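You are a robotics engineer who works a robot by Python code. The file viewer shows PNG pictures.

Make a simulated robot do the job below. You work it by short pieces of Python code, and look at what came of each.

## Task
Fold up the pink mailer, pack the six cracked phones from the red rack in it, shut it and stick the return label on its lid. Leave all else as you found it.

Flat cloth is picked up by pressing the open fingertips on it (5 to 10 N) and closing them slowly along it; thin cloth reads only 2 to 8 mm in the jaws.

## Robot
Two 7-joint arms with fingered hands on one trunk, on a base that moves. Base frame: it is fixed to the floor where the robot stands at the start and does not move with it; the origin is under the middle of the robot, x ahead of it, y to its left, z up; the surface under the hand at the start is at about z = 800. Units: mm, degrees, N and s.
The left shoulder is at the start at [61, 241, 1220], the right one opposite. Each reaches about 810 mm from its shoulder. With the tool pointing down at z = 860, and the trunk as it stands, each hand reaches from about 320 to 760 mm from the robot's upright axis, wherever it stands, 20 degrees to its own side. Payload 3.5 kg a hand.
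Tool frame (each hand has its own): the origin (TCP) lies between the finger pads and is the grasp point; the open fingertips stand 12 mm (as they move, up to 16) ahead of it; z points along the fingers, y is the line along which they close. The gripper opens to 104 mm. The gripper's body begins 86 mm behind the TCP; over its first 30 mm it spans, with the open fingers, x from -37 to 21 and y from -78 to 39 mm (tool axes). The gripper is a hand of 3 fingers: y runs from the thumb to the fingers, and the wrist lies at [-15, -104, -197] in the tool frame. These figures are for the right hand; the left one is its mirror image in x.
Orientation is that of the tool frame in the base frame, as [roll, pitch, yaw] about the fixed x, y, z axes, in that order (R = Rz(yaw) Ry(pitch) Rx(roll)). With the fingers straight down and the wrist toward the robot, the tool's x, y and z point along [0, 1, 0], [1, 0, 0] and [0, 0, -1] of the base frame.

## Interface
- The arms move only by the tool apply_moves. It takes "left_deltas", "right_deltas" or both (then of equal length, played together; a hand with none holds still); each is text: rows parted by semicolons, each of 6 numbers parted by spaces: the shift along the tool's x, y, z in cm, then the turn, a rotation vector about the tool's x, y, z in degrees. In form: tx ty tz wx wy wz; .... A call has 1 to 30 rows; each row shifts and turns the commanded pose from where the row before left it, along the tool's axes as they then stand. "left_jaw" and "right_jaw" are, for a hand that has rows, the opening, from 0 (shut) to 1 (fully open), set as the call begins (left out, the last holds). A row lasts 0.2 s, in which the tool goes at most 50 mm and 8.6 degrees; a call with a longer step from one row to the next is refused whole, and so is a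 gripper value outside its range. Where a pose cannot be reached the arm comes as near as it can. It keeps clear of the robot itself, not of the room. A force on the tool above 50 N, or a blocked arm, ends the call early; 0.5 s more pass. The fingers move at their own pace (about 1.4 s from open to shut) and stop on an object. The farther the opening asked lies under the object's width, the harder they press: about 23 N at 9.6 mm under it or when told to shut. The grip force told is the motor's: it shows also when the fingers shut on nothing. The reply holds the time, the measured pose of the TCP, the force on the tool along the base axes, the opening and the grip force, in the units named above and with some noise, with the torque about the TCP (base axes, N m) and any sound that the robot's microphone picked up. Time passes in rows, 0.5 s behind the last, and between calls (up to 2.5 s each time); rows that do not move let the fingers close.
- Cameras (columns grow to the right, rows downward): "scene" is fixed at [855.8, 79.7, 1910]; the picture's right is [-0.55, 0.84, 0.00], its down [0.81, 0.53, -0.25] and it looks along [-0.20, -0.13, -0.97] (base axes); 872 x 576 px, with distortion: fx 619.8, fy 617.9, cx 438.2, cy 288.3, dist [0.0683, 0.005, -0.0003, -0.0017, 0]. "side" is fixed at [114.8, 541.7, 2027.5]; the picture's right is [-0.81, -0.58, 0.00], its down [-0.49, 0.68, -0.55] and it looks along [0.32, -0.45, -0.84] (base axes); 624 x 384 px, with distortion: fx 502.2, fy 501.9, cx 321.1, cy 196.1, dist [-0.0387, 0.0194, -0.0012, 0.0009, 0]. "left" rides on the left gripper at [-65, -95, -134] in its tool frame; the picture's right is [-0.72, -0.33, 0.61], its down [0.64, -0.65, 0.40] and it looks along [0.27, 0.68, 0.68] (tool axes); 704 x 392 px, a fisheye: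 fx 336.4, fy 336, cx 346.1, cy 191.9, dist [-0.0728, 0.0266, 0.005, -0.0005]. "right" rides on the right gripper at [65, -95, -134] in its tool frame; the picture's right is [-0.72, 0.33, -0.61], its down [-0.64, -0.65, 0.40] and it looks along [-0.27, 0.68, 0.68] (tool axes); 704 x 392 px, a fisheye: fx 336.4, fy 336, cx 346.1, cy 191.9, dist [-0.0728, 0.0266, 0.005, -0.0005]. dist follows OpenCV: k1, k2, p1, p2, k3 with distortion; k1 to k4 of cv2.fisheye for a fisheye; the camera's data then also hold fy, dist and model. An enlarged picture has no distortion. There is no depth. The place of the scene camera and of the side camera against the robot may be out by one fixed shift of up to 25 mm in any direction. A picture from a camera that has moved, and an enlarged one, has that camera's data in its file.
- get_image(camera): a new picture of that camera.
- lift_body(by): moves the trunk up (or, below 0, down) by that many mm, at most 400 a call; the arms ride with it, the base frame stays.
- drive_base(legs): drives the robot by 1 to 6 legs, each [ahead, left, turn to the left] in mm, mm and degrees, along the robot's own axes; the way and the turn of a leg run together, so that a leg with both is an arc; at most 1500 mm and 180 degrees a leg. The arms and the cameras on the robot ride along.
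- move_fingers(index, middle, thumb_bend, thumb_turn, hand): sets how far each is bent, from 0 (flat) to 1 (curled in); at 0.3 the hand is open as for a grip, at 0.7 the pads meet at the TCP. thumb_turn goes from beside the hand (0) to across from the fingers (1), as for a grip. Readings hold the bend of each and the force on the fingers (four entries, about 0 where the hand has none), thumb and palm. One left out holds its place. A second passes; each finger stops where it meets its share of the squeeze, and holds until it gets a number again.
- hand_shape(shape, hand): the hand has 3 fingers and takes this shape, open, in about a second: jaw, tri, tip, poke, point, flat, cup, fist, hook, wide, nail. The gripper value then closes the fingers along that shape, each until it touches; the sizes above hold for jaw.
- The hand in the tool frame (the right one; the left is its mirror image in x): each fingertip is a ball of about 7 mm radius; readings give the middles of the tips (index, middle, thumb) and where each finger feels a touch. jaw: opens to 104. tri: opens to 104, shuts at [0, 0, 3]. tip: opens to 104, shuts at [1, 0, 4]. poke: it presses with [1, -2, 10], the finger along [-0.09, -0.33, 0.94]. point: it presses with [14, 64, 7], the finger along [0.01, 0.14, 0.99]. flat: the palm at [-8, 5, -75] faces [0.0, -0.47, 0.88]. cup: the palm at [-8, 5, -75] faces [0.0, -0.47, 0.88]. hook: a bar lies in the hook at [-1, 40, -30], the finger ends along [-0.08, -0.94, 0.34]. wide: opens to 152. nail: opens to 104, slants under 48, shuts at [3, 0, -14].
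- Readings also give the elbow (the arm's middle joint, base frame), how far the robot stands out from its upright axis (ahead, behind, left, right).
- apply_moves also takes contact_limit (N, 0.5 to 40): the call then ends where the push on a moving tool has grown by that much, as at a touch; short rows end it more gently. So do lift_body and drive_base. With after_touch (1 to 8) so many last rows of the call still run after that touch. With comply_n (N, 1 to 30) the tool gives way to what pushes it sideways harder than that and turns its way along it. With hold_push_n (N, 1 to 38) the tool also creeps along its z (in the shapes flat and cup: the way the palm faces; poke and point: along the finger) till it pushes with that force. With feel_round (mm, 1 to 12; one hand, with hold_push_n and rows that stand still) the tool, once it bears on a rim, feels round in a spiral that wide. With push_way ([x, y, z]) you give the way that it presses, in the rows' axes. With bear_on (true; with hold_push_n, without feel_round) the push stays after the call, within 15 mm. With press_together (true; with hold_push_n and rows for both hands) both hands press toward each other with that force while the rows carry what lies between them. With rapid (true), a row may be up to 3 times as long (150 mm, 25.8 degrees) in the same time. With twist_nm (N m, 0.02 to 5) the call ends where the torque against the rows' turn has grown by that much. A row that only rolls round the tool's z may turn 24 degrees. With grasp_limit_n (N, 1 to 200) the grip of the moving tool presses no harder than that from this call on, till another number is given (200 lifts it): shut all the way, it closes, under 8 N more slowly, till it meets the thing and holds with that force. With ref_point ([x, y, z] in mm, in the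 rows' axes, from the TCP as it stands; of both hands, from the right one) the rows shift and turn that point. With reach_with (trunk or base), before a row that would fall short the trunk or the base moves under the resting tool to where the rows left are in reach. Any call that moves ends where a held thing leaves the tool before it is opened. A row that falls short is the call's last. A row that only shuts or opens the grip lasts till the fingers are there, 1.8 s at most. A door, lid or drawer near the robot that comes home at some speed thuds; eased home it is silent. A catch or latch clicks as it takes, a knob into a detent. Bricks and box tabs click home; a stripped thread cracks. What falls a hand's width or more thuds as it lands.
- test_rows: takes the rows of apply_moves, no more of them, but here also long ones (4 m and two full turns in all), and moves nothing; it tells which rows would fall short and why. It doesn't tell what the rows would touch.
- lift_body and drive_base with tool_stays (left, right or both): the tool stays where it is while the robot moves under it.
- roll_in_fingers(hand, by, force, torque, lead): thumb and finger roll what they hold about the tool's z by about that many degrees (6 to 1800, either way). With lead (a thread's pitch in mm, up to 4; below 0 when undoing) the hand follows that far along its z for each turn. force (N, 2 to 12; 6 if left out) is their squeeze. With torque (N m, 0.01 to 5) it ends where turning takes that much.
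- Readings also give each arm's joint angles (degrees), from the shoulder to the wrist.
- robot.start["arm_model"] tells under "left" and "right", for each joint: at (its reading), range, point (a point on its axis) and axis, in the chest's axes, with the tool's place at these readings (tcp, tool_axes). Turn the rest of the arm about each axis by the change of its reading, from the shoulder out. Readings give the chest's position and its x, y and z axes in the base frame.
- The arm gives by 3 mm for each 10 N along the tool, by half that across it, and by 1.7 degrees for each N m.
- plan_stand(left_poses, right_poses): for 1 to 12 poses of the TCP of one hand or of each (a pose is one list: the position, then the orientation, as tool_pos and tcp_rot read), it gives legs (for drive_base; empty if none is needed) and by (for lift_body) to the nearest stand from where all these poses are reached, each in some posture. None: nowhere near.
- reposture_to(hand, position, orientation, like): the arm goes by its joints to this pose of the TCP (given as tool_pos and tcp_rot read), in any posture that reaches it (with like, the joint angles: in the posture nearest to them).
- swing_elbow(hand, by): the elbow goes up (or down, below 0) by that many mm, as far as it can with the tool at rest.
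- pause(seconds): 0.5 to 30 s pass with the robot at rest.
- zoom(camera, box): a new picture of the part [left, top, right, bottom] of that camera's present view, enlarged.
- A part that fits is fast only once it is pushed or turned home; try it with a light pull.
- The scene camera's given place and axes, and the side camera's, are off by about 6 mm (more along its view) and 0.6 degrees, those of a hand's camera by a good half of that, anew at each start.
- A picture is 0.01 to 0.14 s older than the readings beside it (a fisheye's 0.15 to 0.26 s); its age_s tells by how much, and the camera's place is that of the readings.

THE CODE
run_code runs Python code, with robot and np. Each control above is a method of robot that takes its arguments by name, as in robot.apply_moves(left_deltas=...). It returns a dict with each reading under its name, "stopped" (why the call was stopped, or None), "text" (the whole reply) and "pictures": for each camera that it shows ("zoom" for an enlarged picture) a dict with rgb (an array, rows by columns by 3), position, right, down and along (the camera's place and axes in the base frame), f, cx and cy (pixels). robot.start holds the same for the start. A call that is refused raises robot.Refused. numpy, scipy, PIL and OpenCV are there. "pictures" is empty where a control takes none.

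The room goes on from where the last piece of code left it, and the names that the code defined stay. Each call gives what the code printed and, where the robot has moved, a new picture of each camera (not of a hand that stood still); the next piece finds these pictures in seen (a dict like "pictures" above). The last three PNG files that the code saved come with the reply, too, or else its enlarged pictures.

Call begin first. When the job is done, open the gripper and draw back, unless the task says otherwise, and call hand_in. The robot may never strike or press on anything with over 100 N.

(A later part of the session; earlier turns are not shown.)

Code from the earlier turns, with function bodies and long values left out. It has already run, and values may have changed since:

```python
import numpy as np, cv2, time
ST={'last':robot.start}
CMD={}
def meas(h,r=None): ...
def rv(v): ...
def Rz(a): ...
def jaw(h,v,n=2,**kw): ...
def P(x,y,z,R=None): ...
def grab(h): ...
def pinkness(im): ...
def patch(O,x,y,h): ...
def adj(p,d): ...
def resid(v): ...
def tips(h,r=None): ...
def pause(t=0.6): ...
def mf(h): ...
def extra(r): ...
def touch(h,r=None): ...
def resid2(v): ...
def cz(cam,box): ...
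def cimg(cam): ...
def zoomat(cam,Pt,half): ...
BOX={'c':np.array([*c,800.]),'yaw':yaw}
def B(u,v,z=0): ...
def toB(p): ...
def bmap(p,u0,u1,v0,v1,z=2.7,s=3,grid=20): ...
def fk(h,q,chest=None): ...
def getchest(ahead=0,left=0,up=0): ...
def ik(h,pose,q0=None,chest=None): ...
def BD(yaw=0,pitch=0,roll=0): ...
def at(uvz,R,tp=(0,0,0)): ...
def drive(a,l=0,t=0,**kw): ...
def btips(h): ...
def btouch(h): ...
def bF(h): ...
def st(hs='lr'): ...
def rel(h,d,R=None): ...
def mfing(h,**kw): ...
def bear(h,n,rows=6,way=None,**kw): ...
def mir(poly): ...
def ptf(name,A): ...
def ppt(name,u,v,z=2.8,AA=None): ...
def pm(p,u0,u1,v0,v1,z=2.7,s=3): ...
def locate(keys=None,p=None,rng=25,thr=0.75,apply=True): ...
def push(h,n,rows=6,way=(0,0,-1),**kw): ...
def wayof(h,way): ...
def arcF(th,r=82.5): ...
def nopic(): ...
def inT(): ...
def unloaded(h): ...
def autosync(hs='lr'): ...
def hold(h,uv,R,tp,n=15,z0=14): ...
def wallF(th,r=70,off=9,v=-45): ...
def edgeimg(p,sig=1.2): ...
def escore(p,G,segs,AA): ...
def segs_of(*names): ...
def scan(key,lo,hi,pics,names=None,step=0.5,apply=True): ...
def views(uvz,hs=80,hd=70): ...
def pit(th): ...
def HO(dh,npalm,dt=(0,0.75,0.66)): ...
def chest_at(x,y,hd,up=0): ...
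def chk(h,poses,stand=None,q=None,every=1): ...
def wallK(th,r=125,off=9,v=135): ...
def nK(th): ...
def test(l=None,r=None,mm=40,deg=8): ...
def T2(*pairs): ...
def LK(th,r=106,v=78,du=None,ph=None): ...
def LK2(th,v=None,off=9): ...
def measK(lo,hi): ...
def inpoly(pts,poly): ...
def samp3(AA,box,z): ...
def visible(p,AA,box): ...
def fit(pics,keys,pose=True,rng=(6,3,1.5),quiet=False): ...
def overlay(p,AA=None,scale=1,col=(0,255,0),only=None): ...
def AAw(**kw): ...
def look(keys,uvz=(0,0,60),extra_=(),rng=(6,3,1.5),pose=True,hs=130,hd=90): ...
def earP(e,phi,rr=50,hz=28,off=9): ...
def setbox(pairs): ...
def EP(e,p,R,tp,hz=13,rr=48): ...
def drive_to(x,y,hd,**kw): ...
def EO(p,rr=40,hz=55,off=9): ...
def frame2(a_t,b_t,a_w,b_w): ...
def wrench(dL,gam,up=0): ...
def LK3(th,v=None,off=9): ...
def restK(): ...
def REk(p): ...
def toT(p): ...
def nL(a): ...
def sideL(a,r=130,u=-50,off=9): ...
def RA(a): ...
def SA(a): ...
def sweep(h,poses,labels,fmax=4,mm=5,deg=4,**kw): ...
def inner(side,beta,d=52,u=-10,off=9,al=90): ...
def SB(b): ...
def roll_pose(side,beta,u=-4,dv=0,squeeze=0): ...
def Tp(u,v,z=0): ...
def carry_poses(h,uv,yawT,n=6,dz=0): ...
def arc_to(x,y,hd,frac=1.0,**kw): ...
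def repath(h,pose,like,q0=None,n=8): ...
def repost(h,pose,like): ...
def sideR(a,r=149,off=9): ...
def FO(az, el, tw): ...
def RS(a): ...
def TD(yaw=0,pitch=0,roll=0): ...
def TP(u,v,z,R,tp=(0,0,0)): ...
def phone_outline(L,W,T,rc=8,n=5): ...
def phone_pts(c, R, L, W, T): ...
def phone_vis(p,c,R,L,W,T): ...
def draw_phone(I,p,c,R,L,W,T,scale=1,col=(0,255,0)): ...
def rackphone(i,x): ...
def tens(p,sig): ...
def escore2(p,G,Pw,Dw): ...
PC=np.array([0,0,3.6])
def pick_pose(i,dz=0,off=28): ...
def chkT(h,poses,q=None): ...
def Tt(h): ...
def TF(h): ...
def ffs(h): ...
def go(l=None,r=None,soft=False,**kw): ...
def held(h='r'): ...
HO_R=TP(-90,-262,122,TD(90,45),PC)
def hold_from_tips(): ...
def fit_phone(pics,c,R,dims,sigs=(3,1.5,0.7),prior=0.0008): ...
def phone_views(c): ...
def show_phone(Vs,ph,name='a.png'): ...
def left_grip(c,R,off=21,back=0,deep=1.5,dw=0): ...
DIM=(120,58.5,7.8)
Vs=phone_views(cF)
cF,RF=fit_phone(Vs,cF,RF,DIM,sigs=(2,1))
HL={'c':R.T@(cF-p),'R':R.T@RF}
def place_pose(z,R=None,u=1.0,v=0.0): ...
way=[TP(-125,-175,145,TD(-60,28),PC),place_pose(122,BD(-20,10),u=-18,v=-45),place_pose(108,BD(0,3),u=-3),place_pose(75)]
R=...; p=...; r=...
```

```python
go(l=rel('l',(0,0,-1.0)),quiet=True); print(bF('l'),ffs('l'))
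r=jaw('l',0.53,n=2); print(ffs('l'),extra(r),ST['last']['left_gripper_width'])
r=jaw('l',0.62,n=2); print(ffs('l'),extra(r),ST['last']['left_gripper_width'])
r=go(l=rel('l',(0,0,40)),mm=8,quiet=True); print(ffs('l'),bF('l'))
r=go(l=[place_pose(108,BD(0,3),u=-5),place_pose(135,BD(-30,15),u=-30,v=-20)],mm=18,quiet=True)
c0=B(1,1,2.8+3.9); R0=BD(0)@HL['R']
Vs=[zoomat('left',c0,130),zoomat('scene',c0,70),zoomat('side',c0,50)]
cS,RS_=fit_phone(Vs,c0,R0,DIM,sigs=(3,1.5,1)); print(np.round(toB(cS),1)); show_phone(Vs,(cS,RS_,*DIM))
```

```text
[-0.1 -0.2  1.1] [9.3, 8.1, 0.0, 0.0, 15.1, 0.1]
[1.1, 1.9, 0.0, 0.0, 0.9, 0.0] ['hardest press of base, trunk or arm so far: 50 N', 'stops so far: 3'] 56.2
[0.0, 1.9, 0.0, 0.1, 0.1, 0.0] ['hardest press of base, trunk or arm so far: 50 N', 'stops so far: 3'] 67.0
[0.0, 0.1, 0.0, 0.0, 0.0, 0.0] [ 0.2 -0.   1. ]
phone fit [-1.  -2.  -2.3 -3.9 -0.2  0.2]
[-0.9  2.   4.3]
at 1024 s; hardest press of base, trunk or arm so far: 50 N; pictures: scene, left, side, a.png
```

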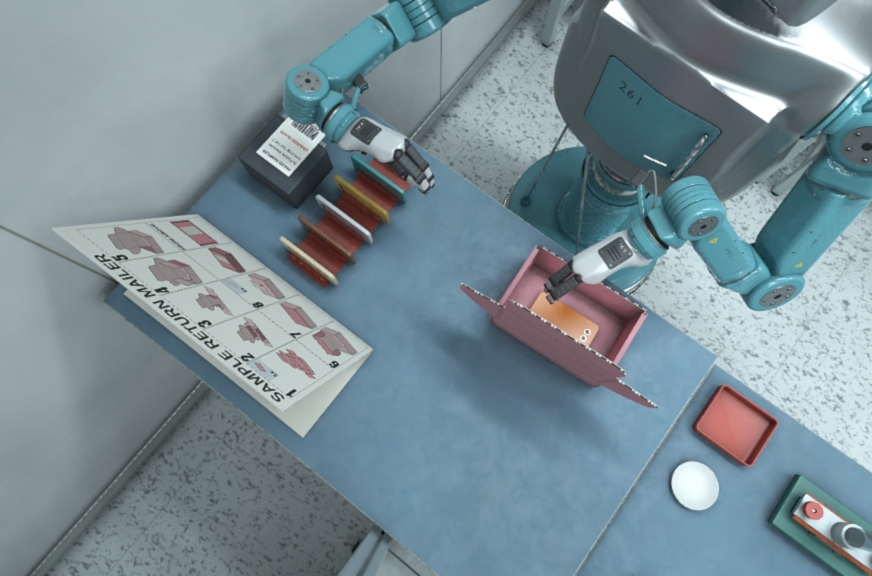

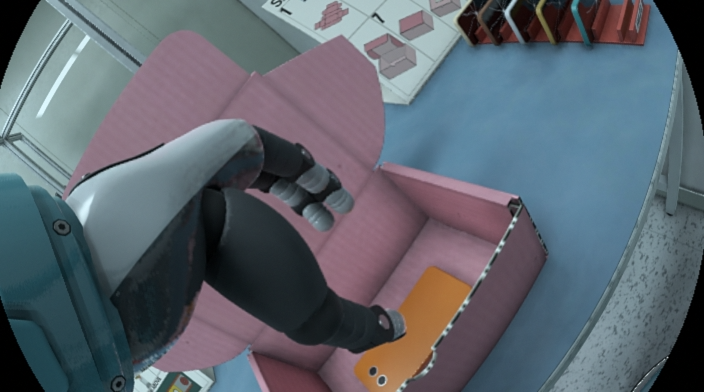

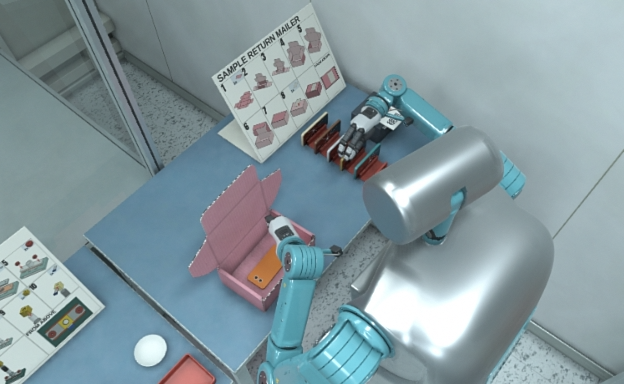

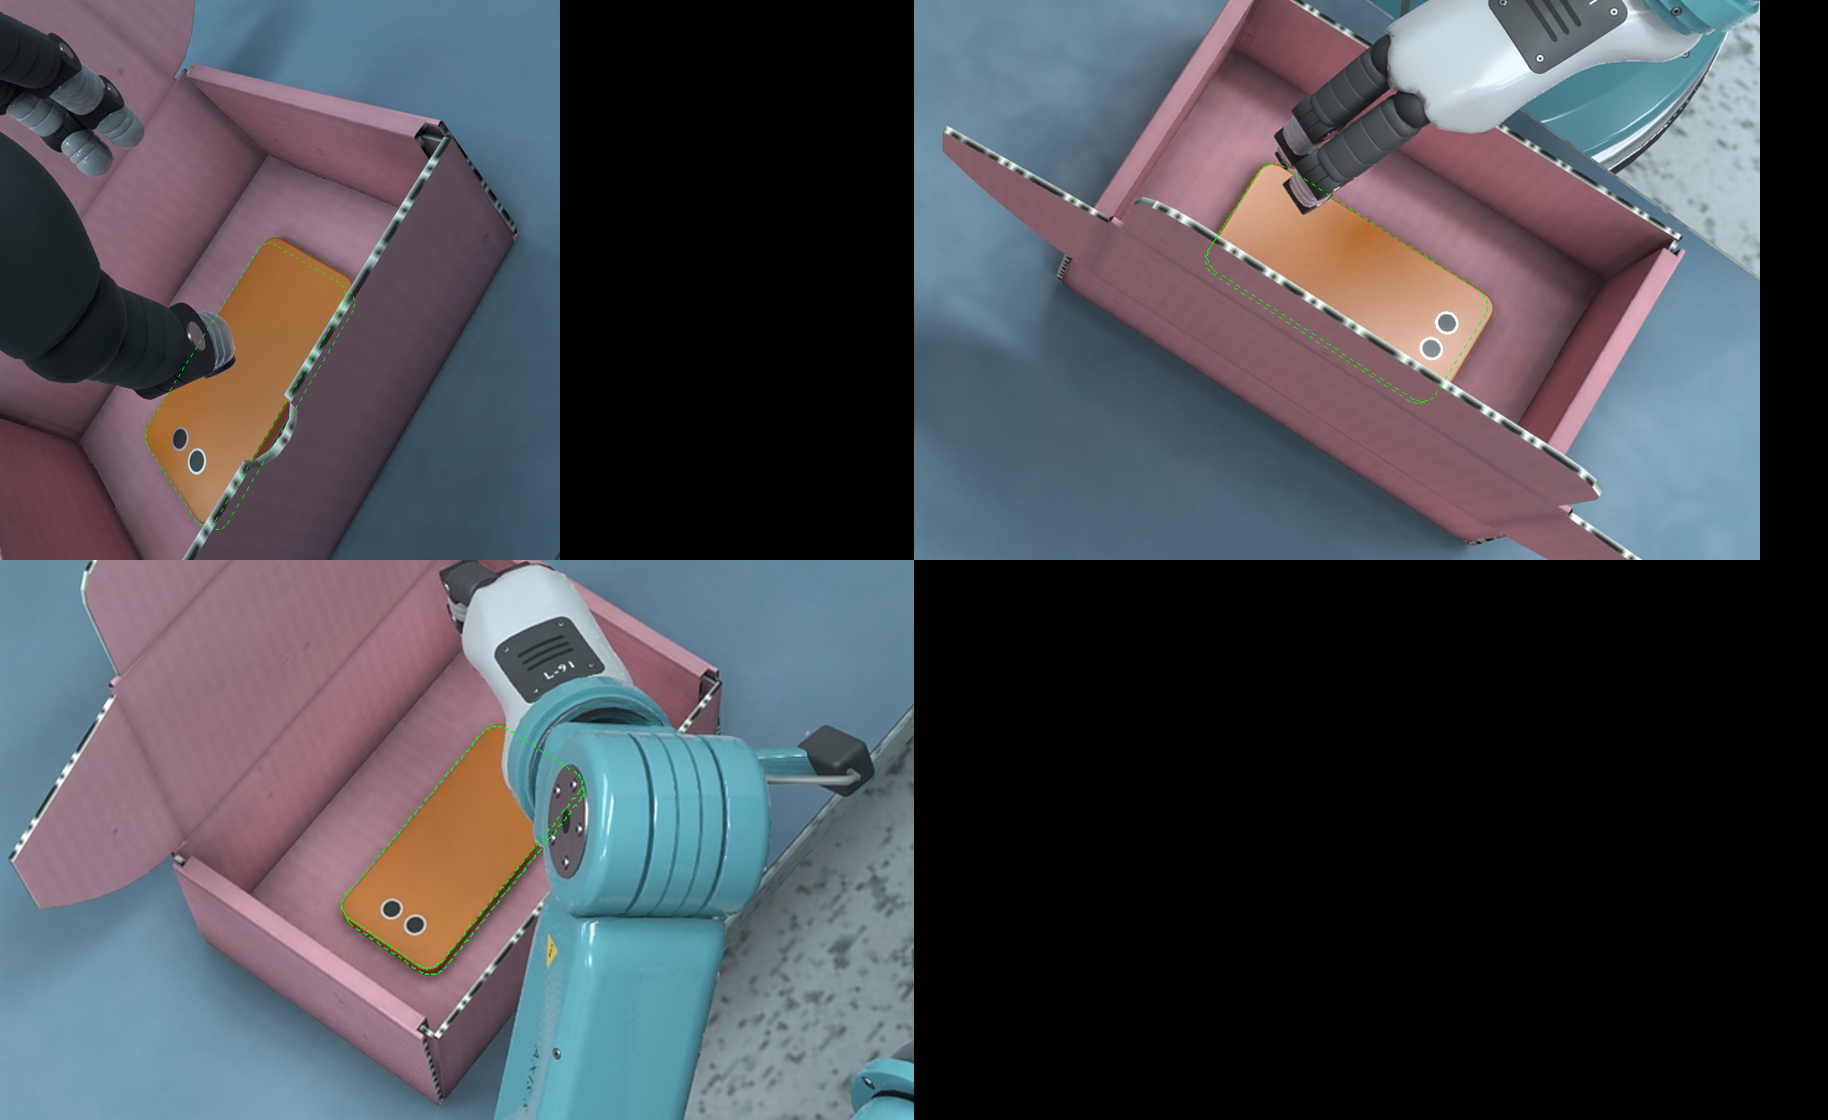

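```python
_extra0=extra
def extra(r): return [x for x in _extra0(r) if not x.startswith(('hardest','stops so far'))]
def need(ok,msg):
    if not ok: raise RuntimeError(msg)
def stageA(i):
    global cF,RF
    wr=[TP(-115,-370,135,TD(40,20),PC),pick_pose(i,58)]
    wl=[TP(-135,-110,175,TD(-75,38),PC),TP(-135,-175,172,TD(-90,45),PC)]
    need(test(r=wr+[pick_pose(i)]) and test(l=wl),'reach')
    go(r=wr,l=wl,rj=0.2,lj=0.78,mm=22,deg=7,quiet=True)
    r=go(r=pick_pose(i),mm=6,quiet=True,contact_limit=3.5); need(not r['stopped'],'touch on the way down'); print('down',Tt('r').tolist(),ffs('r'))
    jaw('r',0.0,n=3,grasp_limit_n=20); print('pinch',ffs('r'),TF('r')); need(min(ffs('r')[0],ffs('r')[1])>2 and ffs('r')[4]>12,'pinch')
    p,R=CMD['r']; r=go(r=(p+[0,0,24],R),mm=5,quiet=True); print('lift',TF('r')); need(TF('r')[2]>-5,'heavy')
    go(r=(p+[0,0,80],R),mm=12,quiet=True)
    c=toT(p); w=[TP(min(c[0],0)*0.5-45,-335,128,TD(35,18),PC),HO_R]; need(test(r=w),'reach2')
    r=go(r=w,mm=15,deg=6,quiet=True); need(not r['stopped'],'carry'); print('carry',ffs('r'),np.round(toT(r['right_elbow'])))
    pause(0.5); print(np.round(hold_from_tips(),1)); ph=held(); c0=ph[0]+ph[1]@[-2,-3.5,0.5]; R0=ph[1]@rv([1,-2.5,-5.5])
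    Vs=phone_views(c0); cF,RF=fit_phone(Vs,c0,R0,DIM,sigs=(4,2,1)); show_phone(Vs,(cF,RF,*DIM),'a.png')
def stageB():
    global cF,RF
    g0=left_grip(cF,RF,off=14,back=35,deep=1); g1=left_grip(cF,RF,off=14,deep=1); need(test(l=[g0,g1]),'reach')
    go(l=g0,mm=20,quiet=True); r=go(l=g1,mm=6,quiet=True,contact_limit=3); need(not r['stopped'],'touch at approach')
    Vs=phone_views(cF); cF,RF=fit_phone(Vs,cF,RF,DIM,sigs=(1.5,1))
    t=(tips('l')-cF)@RF; print('left tips',np.round(t,1).tolist()); 
    if abs(t[:,2].mean()+1)>1.2: go(l=rel('l',Rz(-BOX['yaw'])@RF[:,2]*(-1-t[:,2].mean())),quiet=True)
    jaw('l',0.6,n=2); jaw('l',0.43,n=4); f=ffs('l'); tc=np.array([x if isinstance(x,list) else [0,0,0] for x in ST['last']['left_touch']]); ft_=np.array(ST['last']['left_fingertips'])
    print('left grip',f,ST['last']['left_gripper_width'],tc.tolist(),'dz',np.round(tc[:,2]-ft_[:,2],1),TF('l'),TF('r'))
    Vs=phone_views(cF); cF,RF=fit_phone(Vs,cF,RF,DIM,sigs=(1.5,1)); show_phone(Vs,(cF,RF,*DIM),'b.png'); print('left tips',np.round((tips('l')-cF)@RF,1).tolist())
    need(min(f[0],f[1])>2.5 and f[4]>10 and 56<(tc[0,1]+tc[1,1])/2-tc[2,1]<61 and (tc[:,2]-ft_[:,2]).max()<2.0,'left grip doubtful')
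def stageC(k):
    global HL
    r=jaw('r',0.2,n=3); f=ffs('l'); print('alone',f,ffs('r')); need(min(f[0],f[1])>2 and f[4]>9,'left hold')
    p,R=CMD['r']; go(r=(p+R@[-6,0,-55],R),mm=12,quiet=True)
    p,R=meas('l'); c=R.T@(cF-p); HL={'c':np.array([c[0],0,np.clip(c[2],0.5,4)]),'R':np.diag([-1,1,-1.])}; print('HL',np.round(c,1))
    zt=2.8+7.8*k+3.9
    way=[TP(-125,-175,145,TD(-60,28),PC),place_pose(122,BD(-20,10),u=-18,v=-45),place_pose(108,BD(0,3),u=-3)]
    need(test(l=way+[place_pose(zt)]),'reach')
    r=go(l=way,mm=14,deg=5,quiet=True); need(not r['stopped'],'carry')
    r=go(l=[place_pose(85,u=0.5),place_pose(zt+14,u=0.5)],mm=9,quiet=True,contact_limit=3.5); need(not r['stopped'],'touch on the way in')
    r=go(l=place_pose(zt+0.5,u=0.5),mm=2,quiet=True,contact_limit=3); p,R=meas('l'); zz=toB(p+R@HL['c']); print('set down at',np.round(zz,1),'for',zt,bF('l'),ffs('l'))
    need(zz[2]<zt+7,'stopped high')
    r=jaw('l',0.53,n=2); e=extra(r); r=jaw('l',0.63,n=2); print('let go',ffs('l'),e,extra(r))
    go(l=rel('l',(0,0,30)),mm=8,quiet=True)
    go(l=[place_pose(max(112,zt+60),BD(0,3),u=-5),place_pose(140,BD(-30,15),u=-30,v=-20)],mm=18,quiet=True)
    c0=B(0,2,zt); R0=BD(0)@HL['R']; Vs=[zoomat('left',c0,130),zoomat('scene',c0,70),zoomat('side',c0,50)]
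    show_phone(Vs,(c0,R0,*DIM),'c.png')
stageA(1)
```

```text
['every row is in reach']
['left hand would fall short: row 1 (row 1: joint 4 at its end (1 is at the shoulder); short by 104.0 mm and 56.0 degrees; another posture of the arm reaches the last pose; with reach_with the robot looks for a place from which the rows are in reach)']
Traceback (most recent call last):
  File "code137", line 47, in <module>
    stageA(1)
    ~~~~~~^^^
  File "code137", line 9, in stageA
    need(test(r=wr+[pick_pose(i)]) and test(l=wl),'reach')
    ~~~~^^^^^^^^^^^^^^^^^^^^^^^^^^^^^^^^^^^^^^^^^^^^^^^^^^
  File "code137", line 4, in need
    if not ok: raise RuntimeError(msg)
               ^^^^^^^^^^^^^^^^^^^^^^^
RuntimeError: reach
at 1024 s; hardest press of base, trunk or arm so far: 50 N; pictures: scene, side
```

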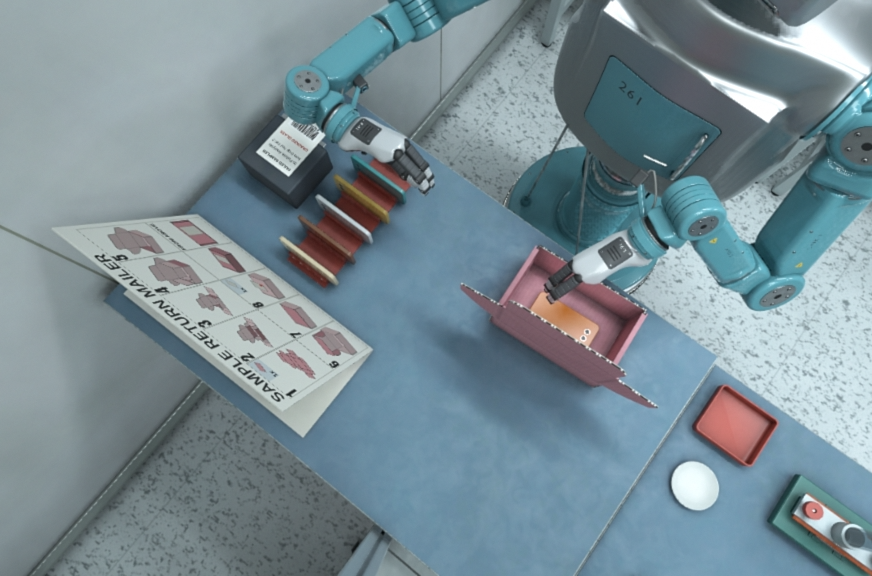

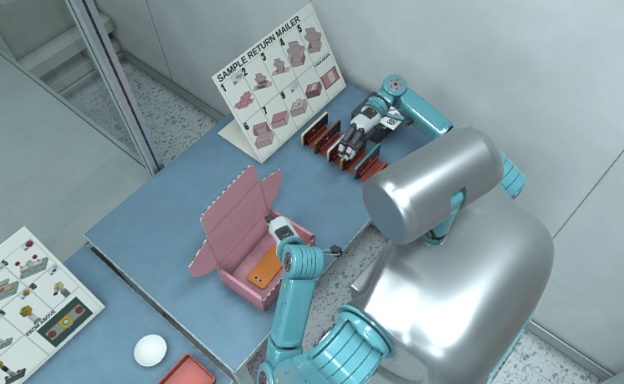

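```python
print(ST['last']['left_joint angles'],np.round(toT(ST['last']['left_elbow'])),np.round(toT(CMD['l'][0])))
wl=[TP(-115,-70,140,TD(-45,20),PC),TP(-125,-130,150,TD(-65,30),PC),TP(-135,-175,172,TD(-90,45),PC)]
print(test(l=wl)); chkT('l',[CMD['l']]+wl)
```

```text
[25.5, 16.5, -40.1, 143.9, 2.6, -99.1, 29.5] [-322.  235.   98.] [-110.  -12.  132.]
['every row is in reach']
True
l [-110  -12  132] err 1 0 q [ 26  17 -40 144   3 -99  30] elbow [-321  236  100] wrist [-240   58  299]
l [-116  -69  143] err 0 0 q [ 28  19 -41 141  19 -82  18] elbow [-310  249  108] wrist [-222   59  293]
l [-126 -128  153] err 0 0 q [ 30  20 -42 132  37 -62   1] elbow [-300  253  114] wrist [-192   49  272]
l [-135 -172  174] err 0 0 q [ 31  12 -35 114  79 -58 -41] elbow [-295  214  107] wrist [-120   41  240]
at 1024 s; hardest press of base, trunk or arm so far: 50 N; pictures: scene, side
```

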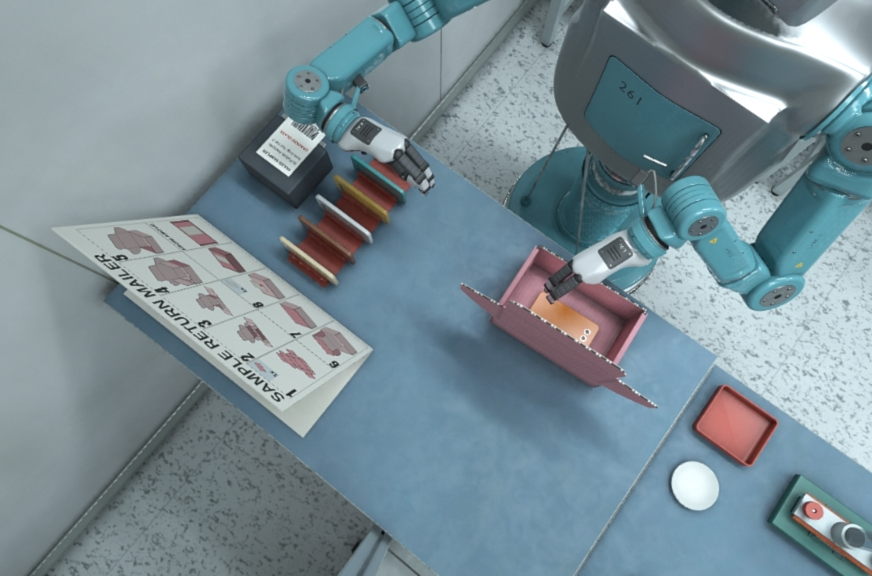

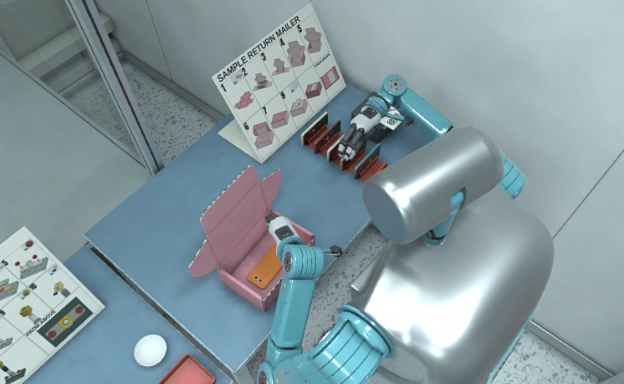

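```python
def stageA(i):
    global cF,RF
    wr=[TP(-112,-345,140,TD(65,32),PC),TP(-105,-385,130,TD(35,15),PC),pick_pose(i,58)]
    wl=[TP(-115,-70,140,TD(-45,20),PC),TP(-125,-130,150,TD(-65,30),PC),TP(-135,-175,172,TD(-90,45),PC)]
    need(test(r=wr+[pick_pose(i)]) and test(l=wl),'reach')
    go(r=wr,l=wl,rj=0.2,lj=0.78,mm=22,deg=7,quiet=True)
    r=go(r=pick_pose(i),mm=6,quiet=True,contact_limit=3.5); need(not r['stopped'],'touch on the way down'); print('down',Tt('r').tolist(),ffs('r'))
    jaw('r',0.0,n=3,grasp_limit_n=20); print('pinch',ffs('r'),TF('r')); need(min(ffs('r')[0],ffs('r')[1])>2 and ffs('r')[4]>12,'pinch')
    p,R=CMD['r']; r=go(r=(p+[0,0,24],R),mm=5,quiet=True); print('lift',TF('r')); need(TF('r')[2]>-5,'heavy')
    go(r=(p+[0,0,80],R),mm=12,quiet=True)
    c=toT(p); w=[TP(min(c[0],0)*0.5-45,-335,128,TD(35,18),PC),HO_R]; need(test(r=w),'reach2')
    r=go(r=w,mm=15,deg=6,quiet=True); need(not r['stopped'],'carry'); print('carry',ffs('r'),np.round(toT(r['right_elbow'])))
    pause(0.5); print(np.round(hold_from_tips(),1)); ph=held(); c0=ph[0]+ph[1]@[-2,-3.5,0.5]; R0=ph[1]@rv([1,-2.5,-5.5])
    Vs=phone_views(c0); cF,RF=fit_phone(Vs,c0,R0,DIM,sigs=(4,2,1)); show_phone(Vs,(cF,RF,*DIM),'a.png')
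stageA(1); stageB()
```

```text
['every row is in reach']
['every row is in reach']
down [[-69.5, -424.6, 37.7], [-66.7, -441.7, 38.8], [-103.1, -431.2, 40.5]] [0.0, 0.1, 0.0, 0.1, 0.1, 0.1]
pinch [14.8, 6.4, 0.0, 0.1, 17.6, 0.0] [0.7 0.3 0.1]
lift [ 0.  -0.1 -0.6]
['every row is in reach']
carry [11.8, 6.3, 0.0, 0.1, 19.0, 0.0] [-352. -495.  156.]
[-0.6 -0.7]
phone fit [-1.  -1.  -1.  -0.9  3.  -3. ]
['every row is in reach']
phone fit [ 1.5  0.  -0.5  1.1  0.   0. ]
left tips [[20.0, 46.0, -3.1], [2.2, 45.5, -2.5], [13.6, -50.7, -0.3]]
left grip [10.1, 5.6, 0.0, 0.0, 14.2, 0.1] 51.1 [[-6.4, 29.5, 3.4], [10.6, 29.0, 3.7], [0.0, -28.7, 2.8]] dz [-1.3 -0.5 -0.3] [-0.5 -0.8  0.4] [ 0.7  0.7 -1.6]
phone fit [ 0.8 -0.5  0.7 -1.1  2.2 -1.7]
left tips [[17.7, 32.3, -3.8], [0.9, 33.3, -3.9], [14.1, -34.4, -2.3]]
at 1046 s; hardest press of base, trunk or arm so far: 50 N; pictures: scene, right, left, side, a.png, b.png
```

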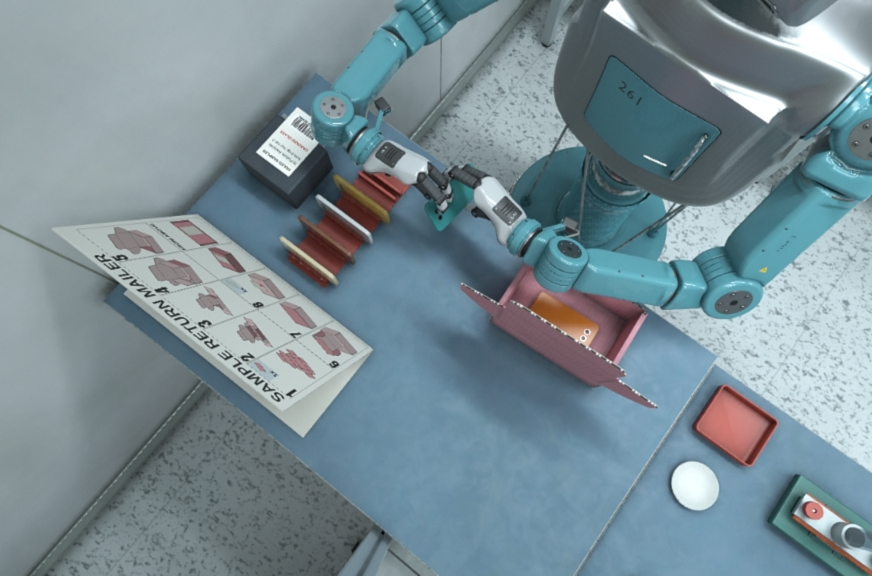

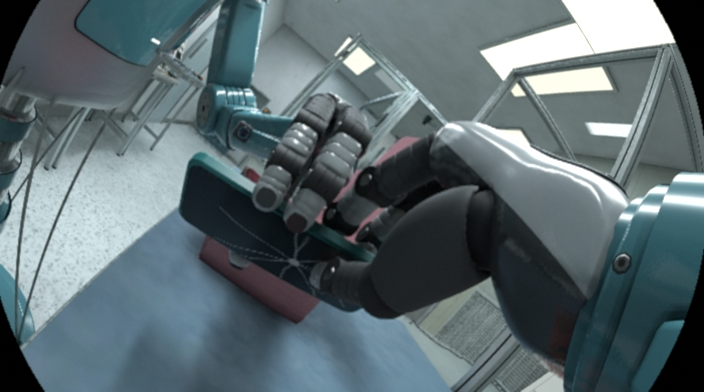

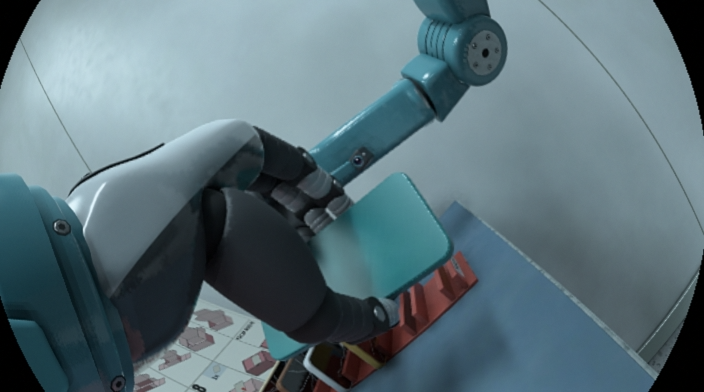

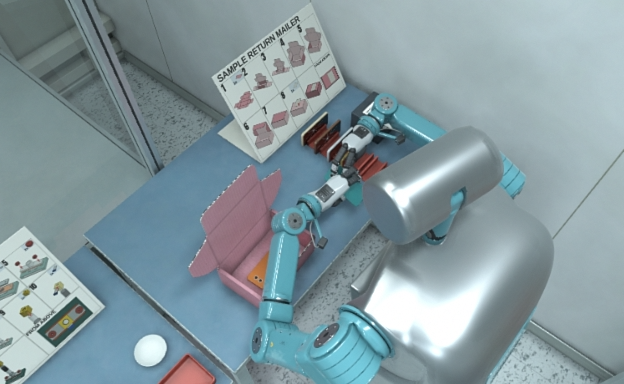

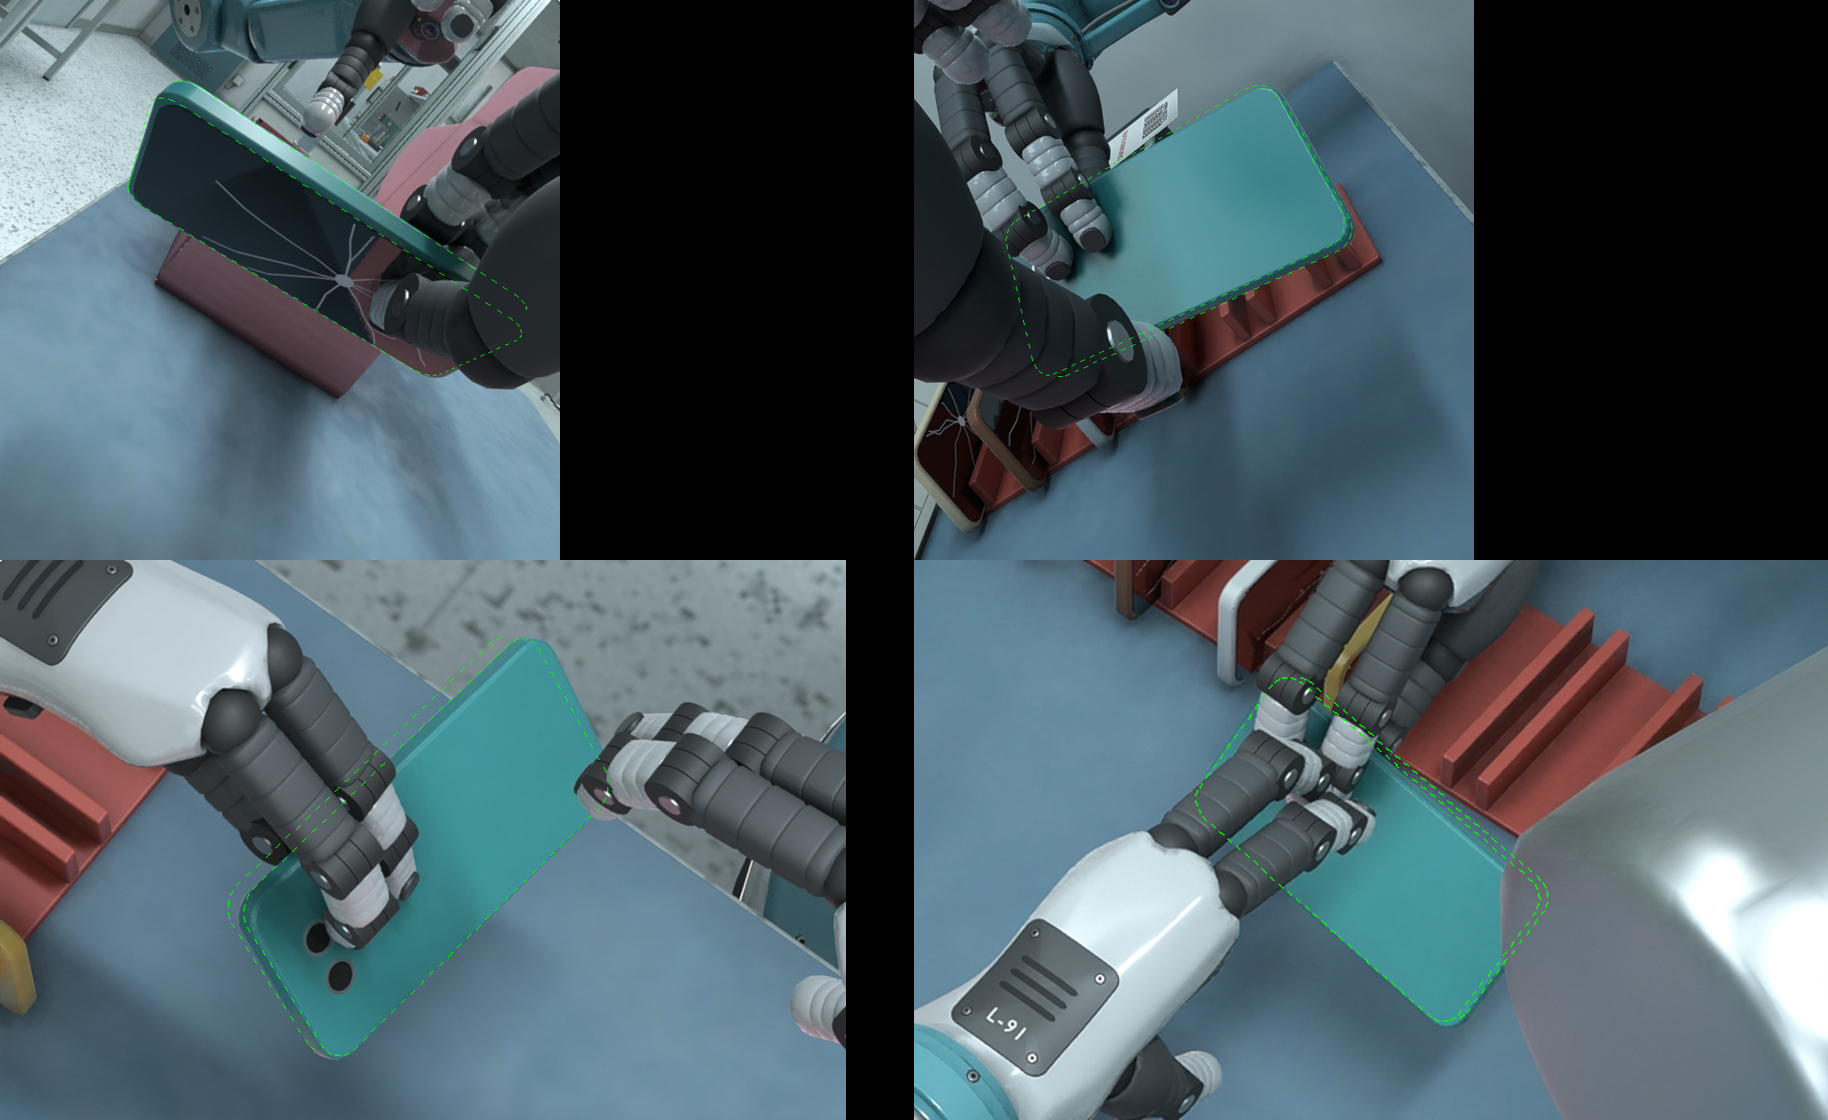

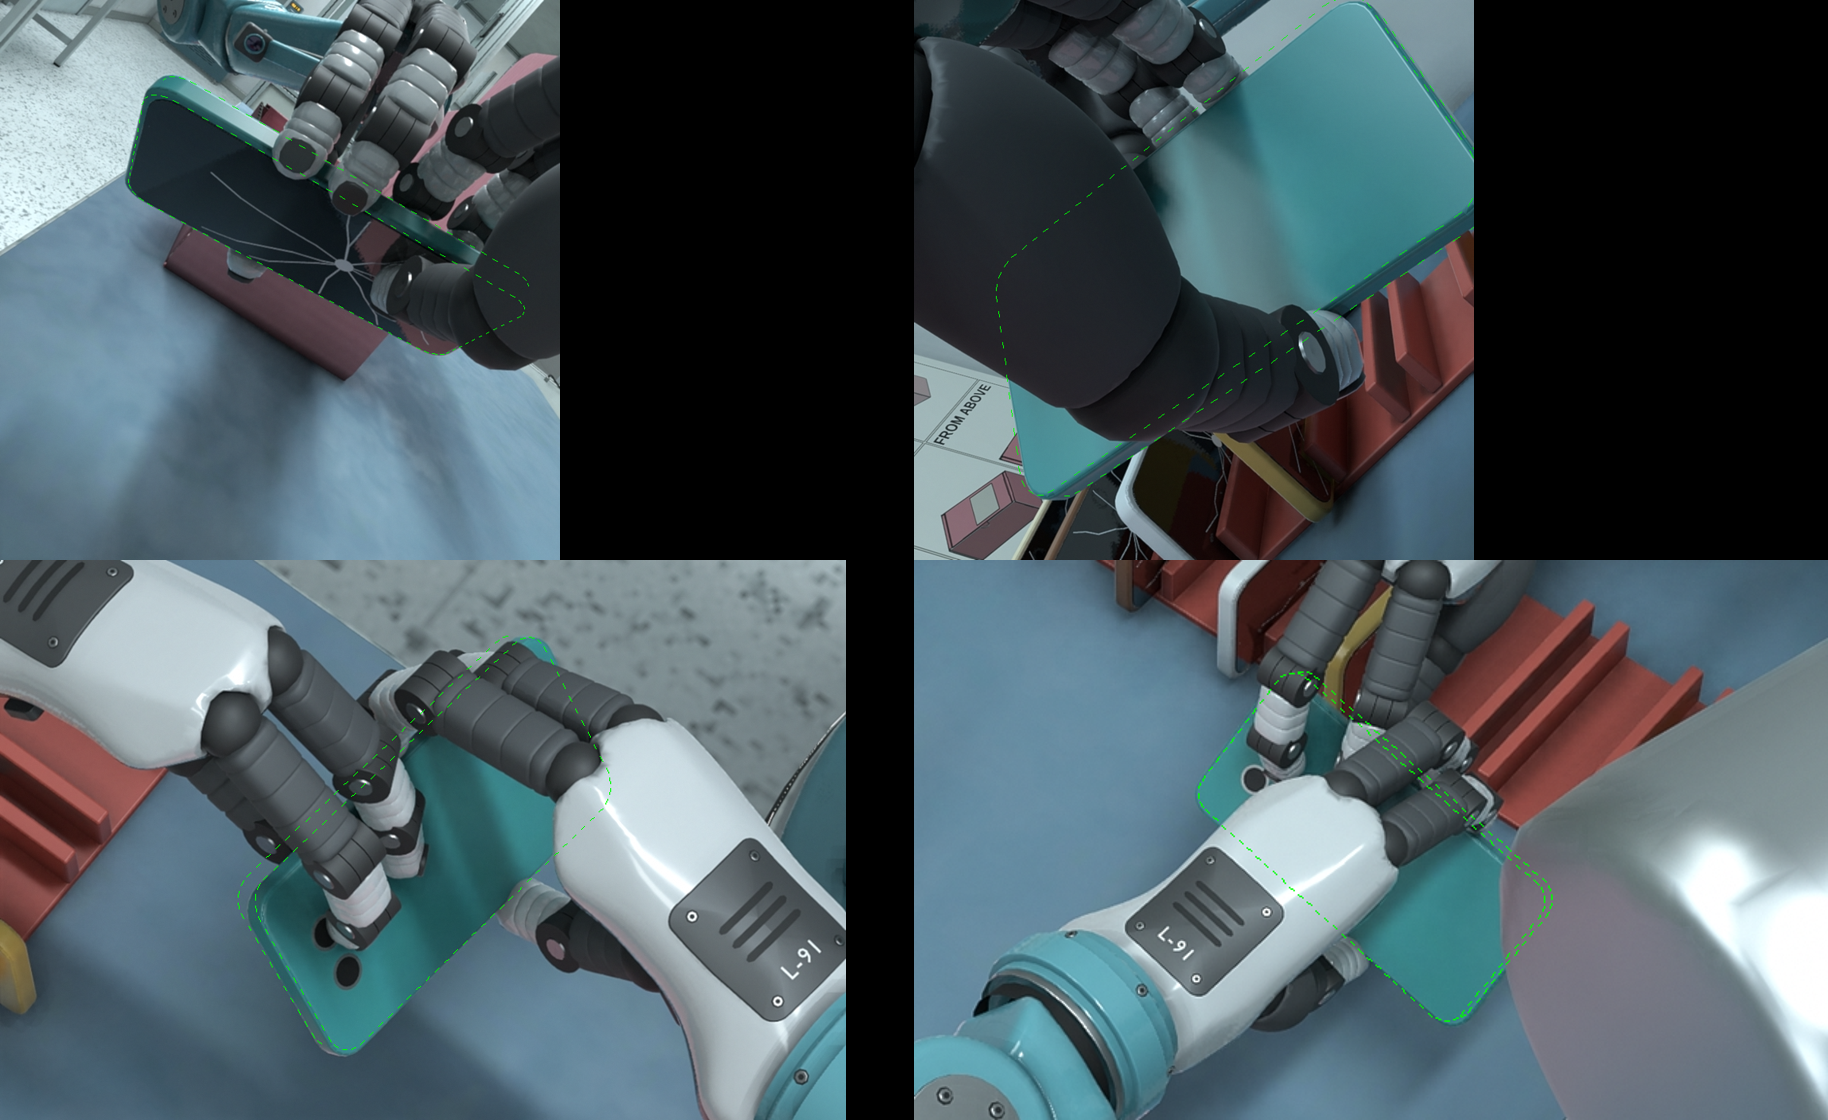

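```python
def stageC(k):
    global HL
    r=jaw('r',0.2,n=3); f=ffs('l'); print('alone',f,ffs('r')); need(min(f[0],f[1])>2 and f[4]>9,'left hold')
    p,R=CMD['r']; go(r=(p+R@[-6,0,-55],R),mm=12,quiet=True)
    p,R=meas('l'); c=R.T@(cF-p); HL={'c':np.array([c[0],0,np.clip(c[2],1.5,4)]),'R':np.diag([-1,1,-1.])}; print('HL',np.round(c,1))
    zt=2.8+7.8*k+3.9
    way=[TP(-125,-175,145,TD(-60,28),PC),place_pose(122,BD(-20,10),u=-18,v=-45),place_pose(108,BD(0,3),u=-3)]
    need(test(l=way+[place_pose(zt)]),'reach')
    r=go(l=way,mm=14,deg=5,quiet=True); need(not r['stopped'],'carry')
    r=go(l=[place_pose(85,u=0.5),place_pose(zt+14,u=0.5)],mm=9,quiet=True,contact_limit=3.5); need(not r['stopped'],'touch on the way in')
    r=go(l=place_pose(zt+0.5,u=0.5),mm=2,quiet=True,contact_limit=3); p,R=meas('l'); zz=toB(p+R@HL['c']); print('set down at',np.round(zz,1),'for',zt,bF('l'),ffs('l'))
    need(zz[2]<zt+7,'stopped high')
    r=jaw('l',0.53,n=2); e=extra(r); r=jaw('l',0.63,n=2); print('let go',ffs('l'),e,extra(r))
    go(l=rel('l',(0,0,30)),mm=8,quiet=True)
    go(l=[place_pose(max(112,zt+60),BD(0,3),u=-5),place_pose(130,BD(-25,10),u=-20,v=-35)],mm=18,quiet=True)
    c0=B(0,2,zt); R0=BD(0)@HL['R']; Vs=[zoomat('left',c0,130),zoomat('scene',c0,70),zoomat('side',c0,50)]
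    show_phone(Vs,(c0,R0,*DIM),'c.png')
stageC(1)
```

```text
alone [9.2, 4.9, 0.1, 0.1, 15.0, 0.1] [0.0, 0.0, 0.0, 0.1, 0.0, 0.1]
HL [12.1 -0.   1.7]
['every row is in reach']
STOPPED stopped in row 7 (left hand): the force on the tool changed by as much as was asked; the commanded pose now lies on the row's line, as far along as the tool got
set down at [ 1.  -0.9 17.7] for 14.5 [0.3 0.5 0.4] [9.3, 5.9, 0.0, 0.1, 15.2, 0.0]
let go [0.1, 0.0, 0.0, 0.1, 0.1, 0.0] [] []
at 1065 s; hardest press of base, trunk or arm so far: 50 N; pictures: scene, right, left, side, c.png
```

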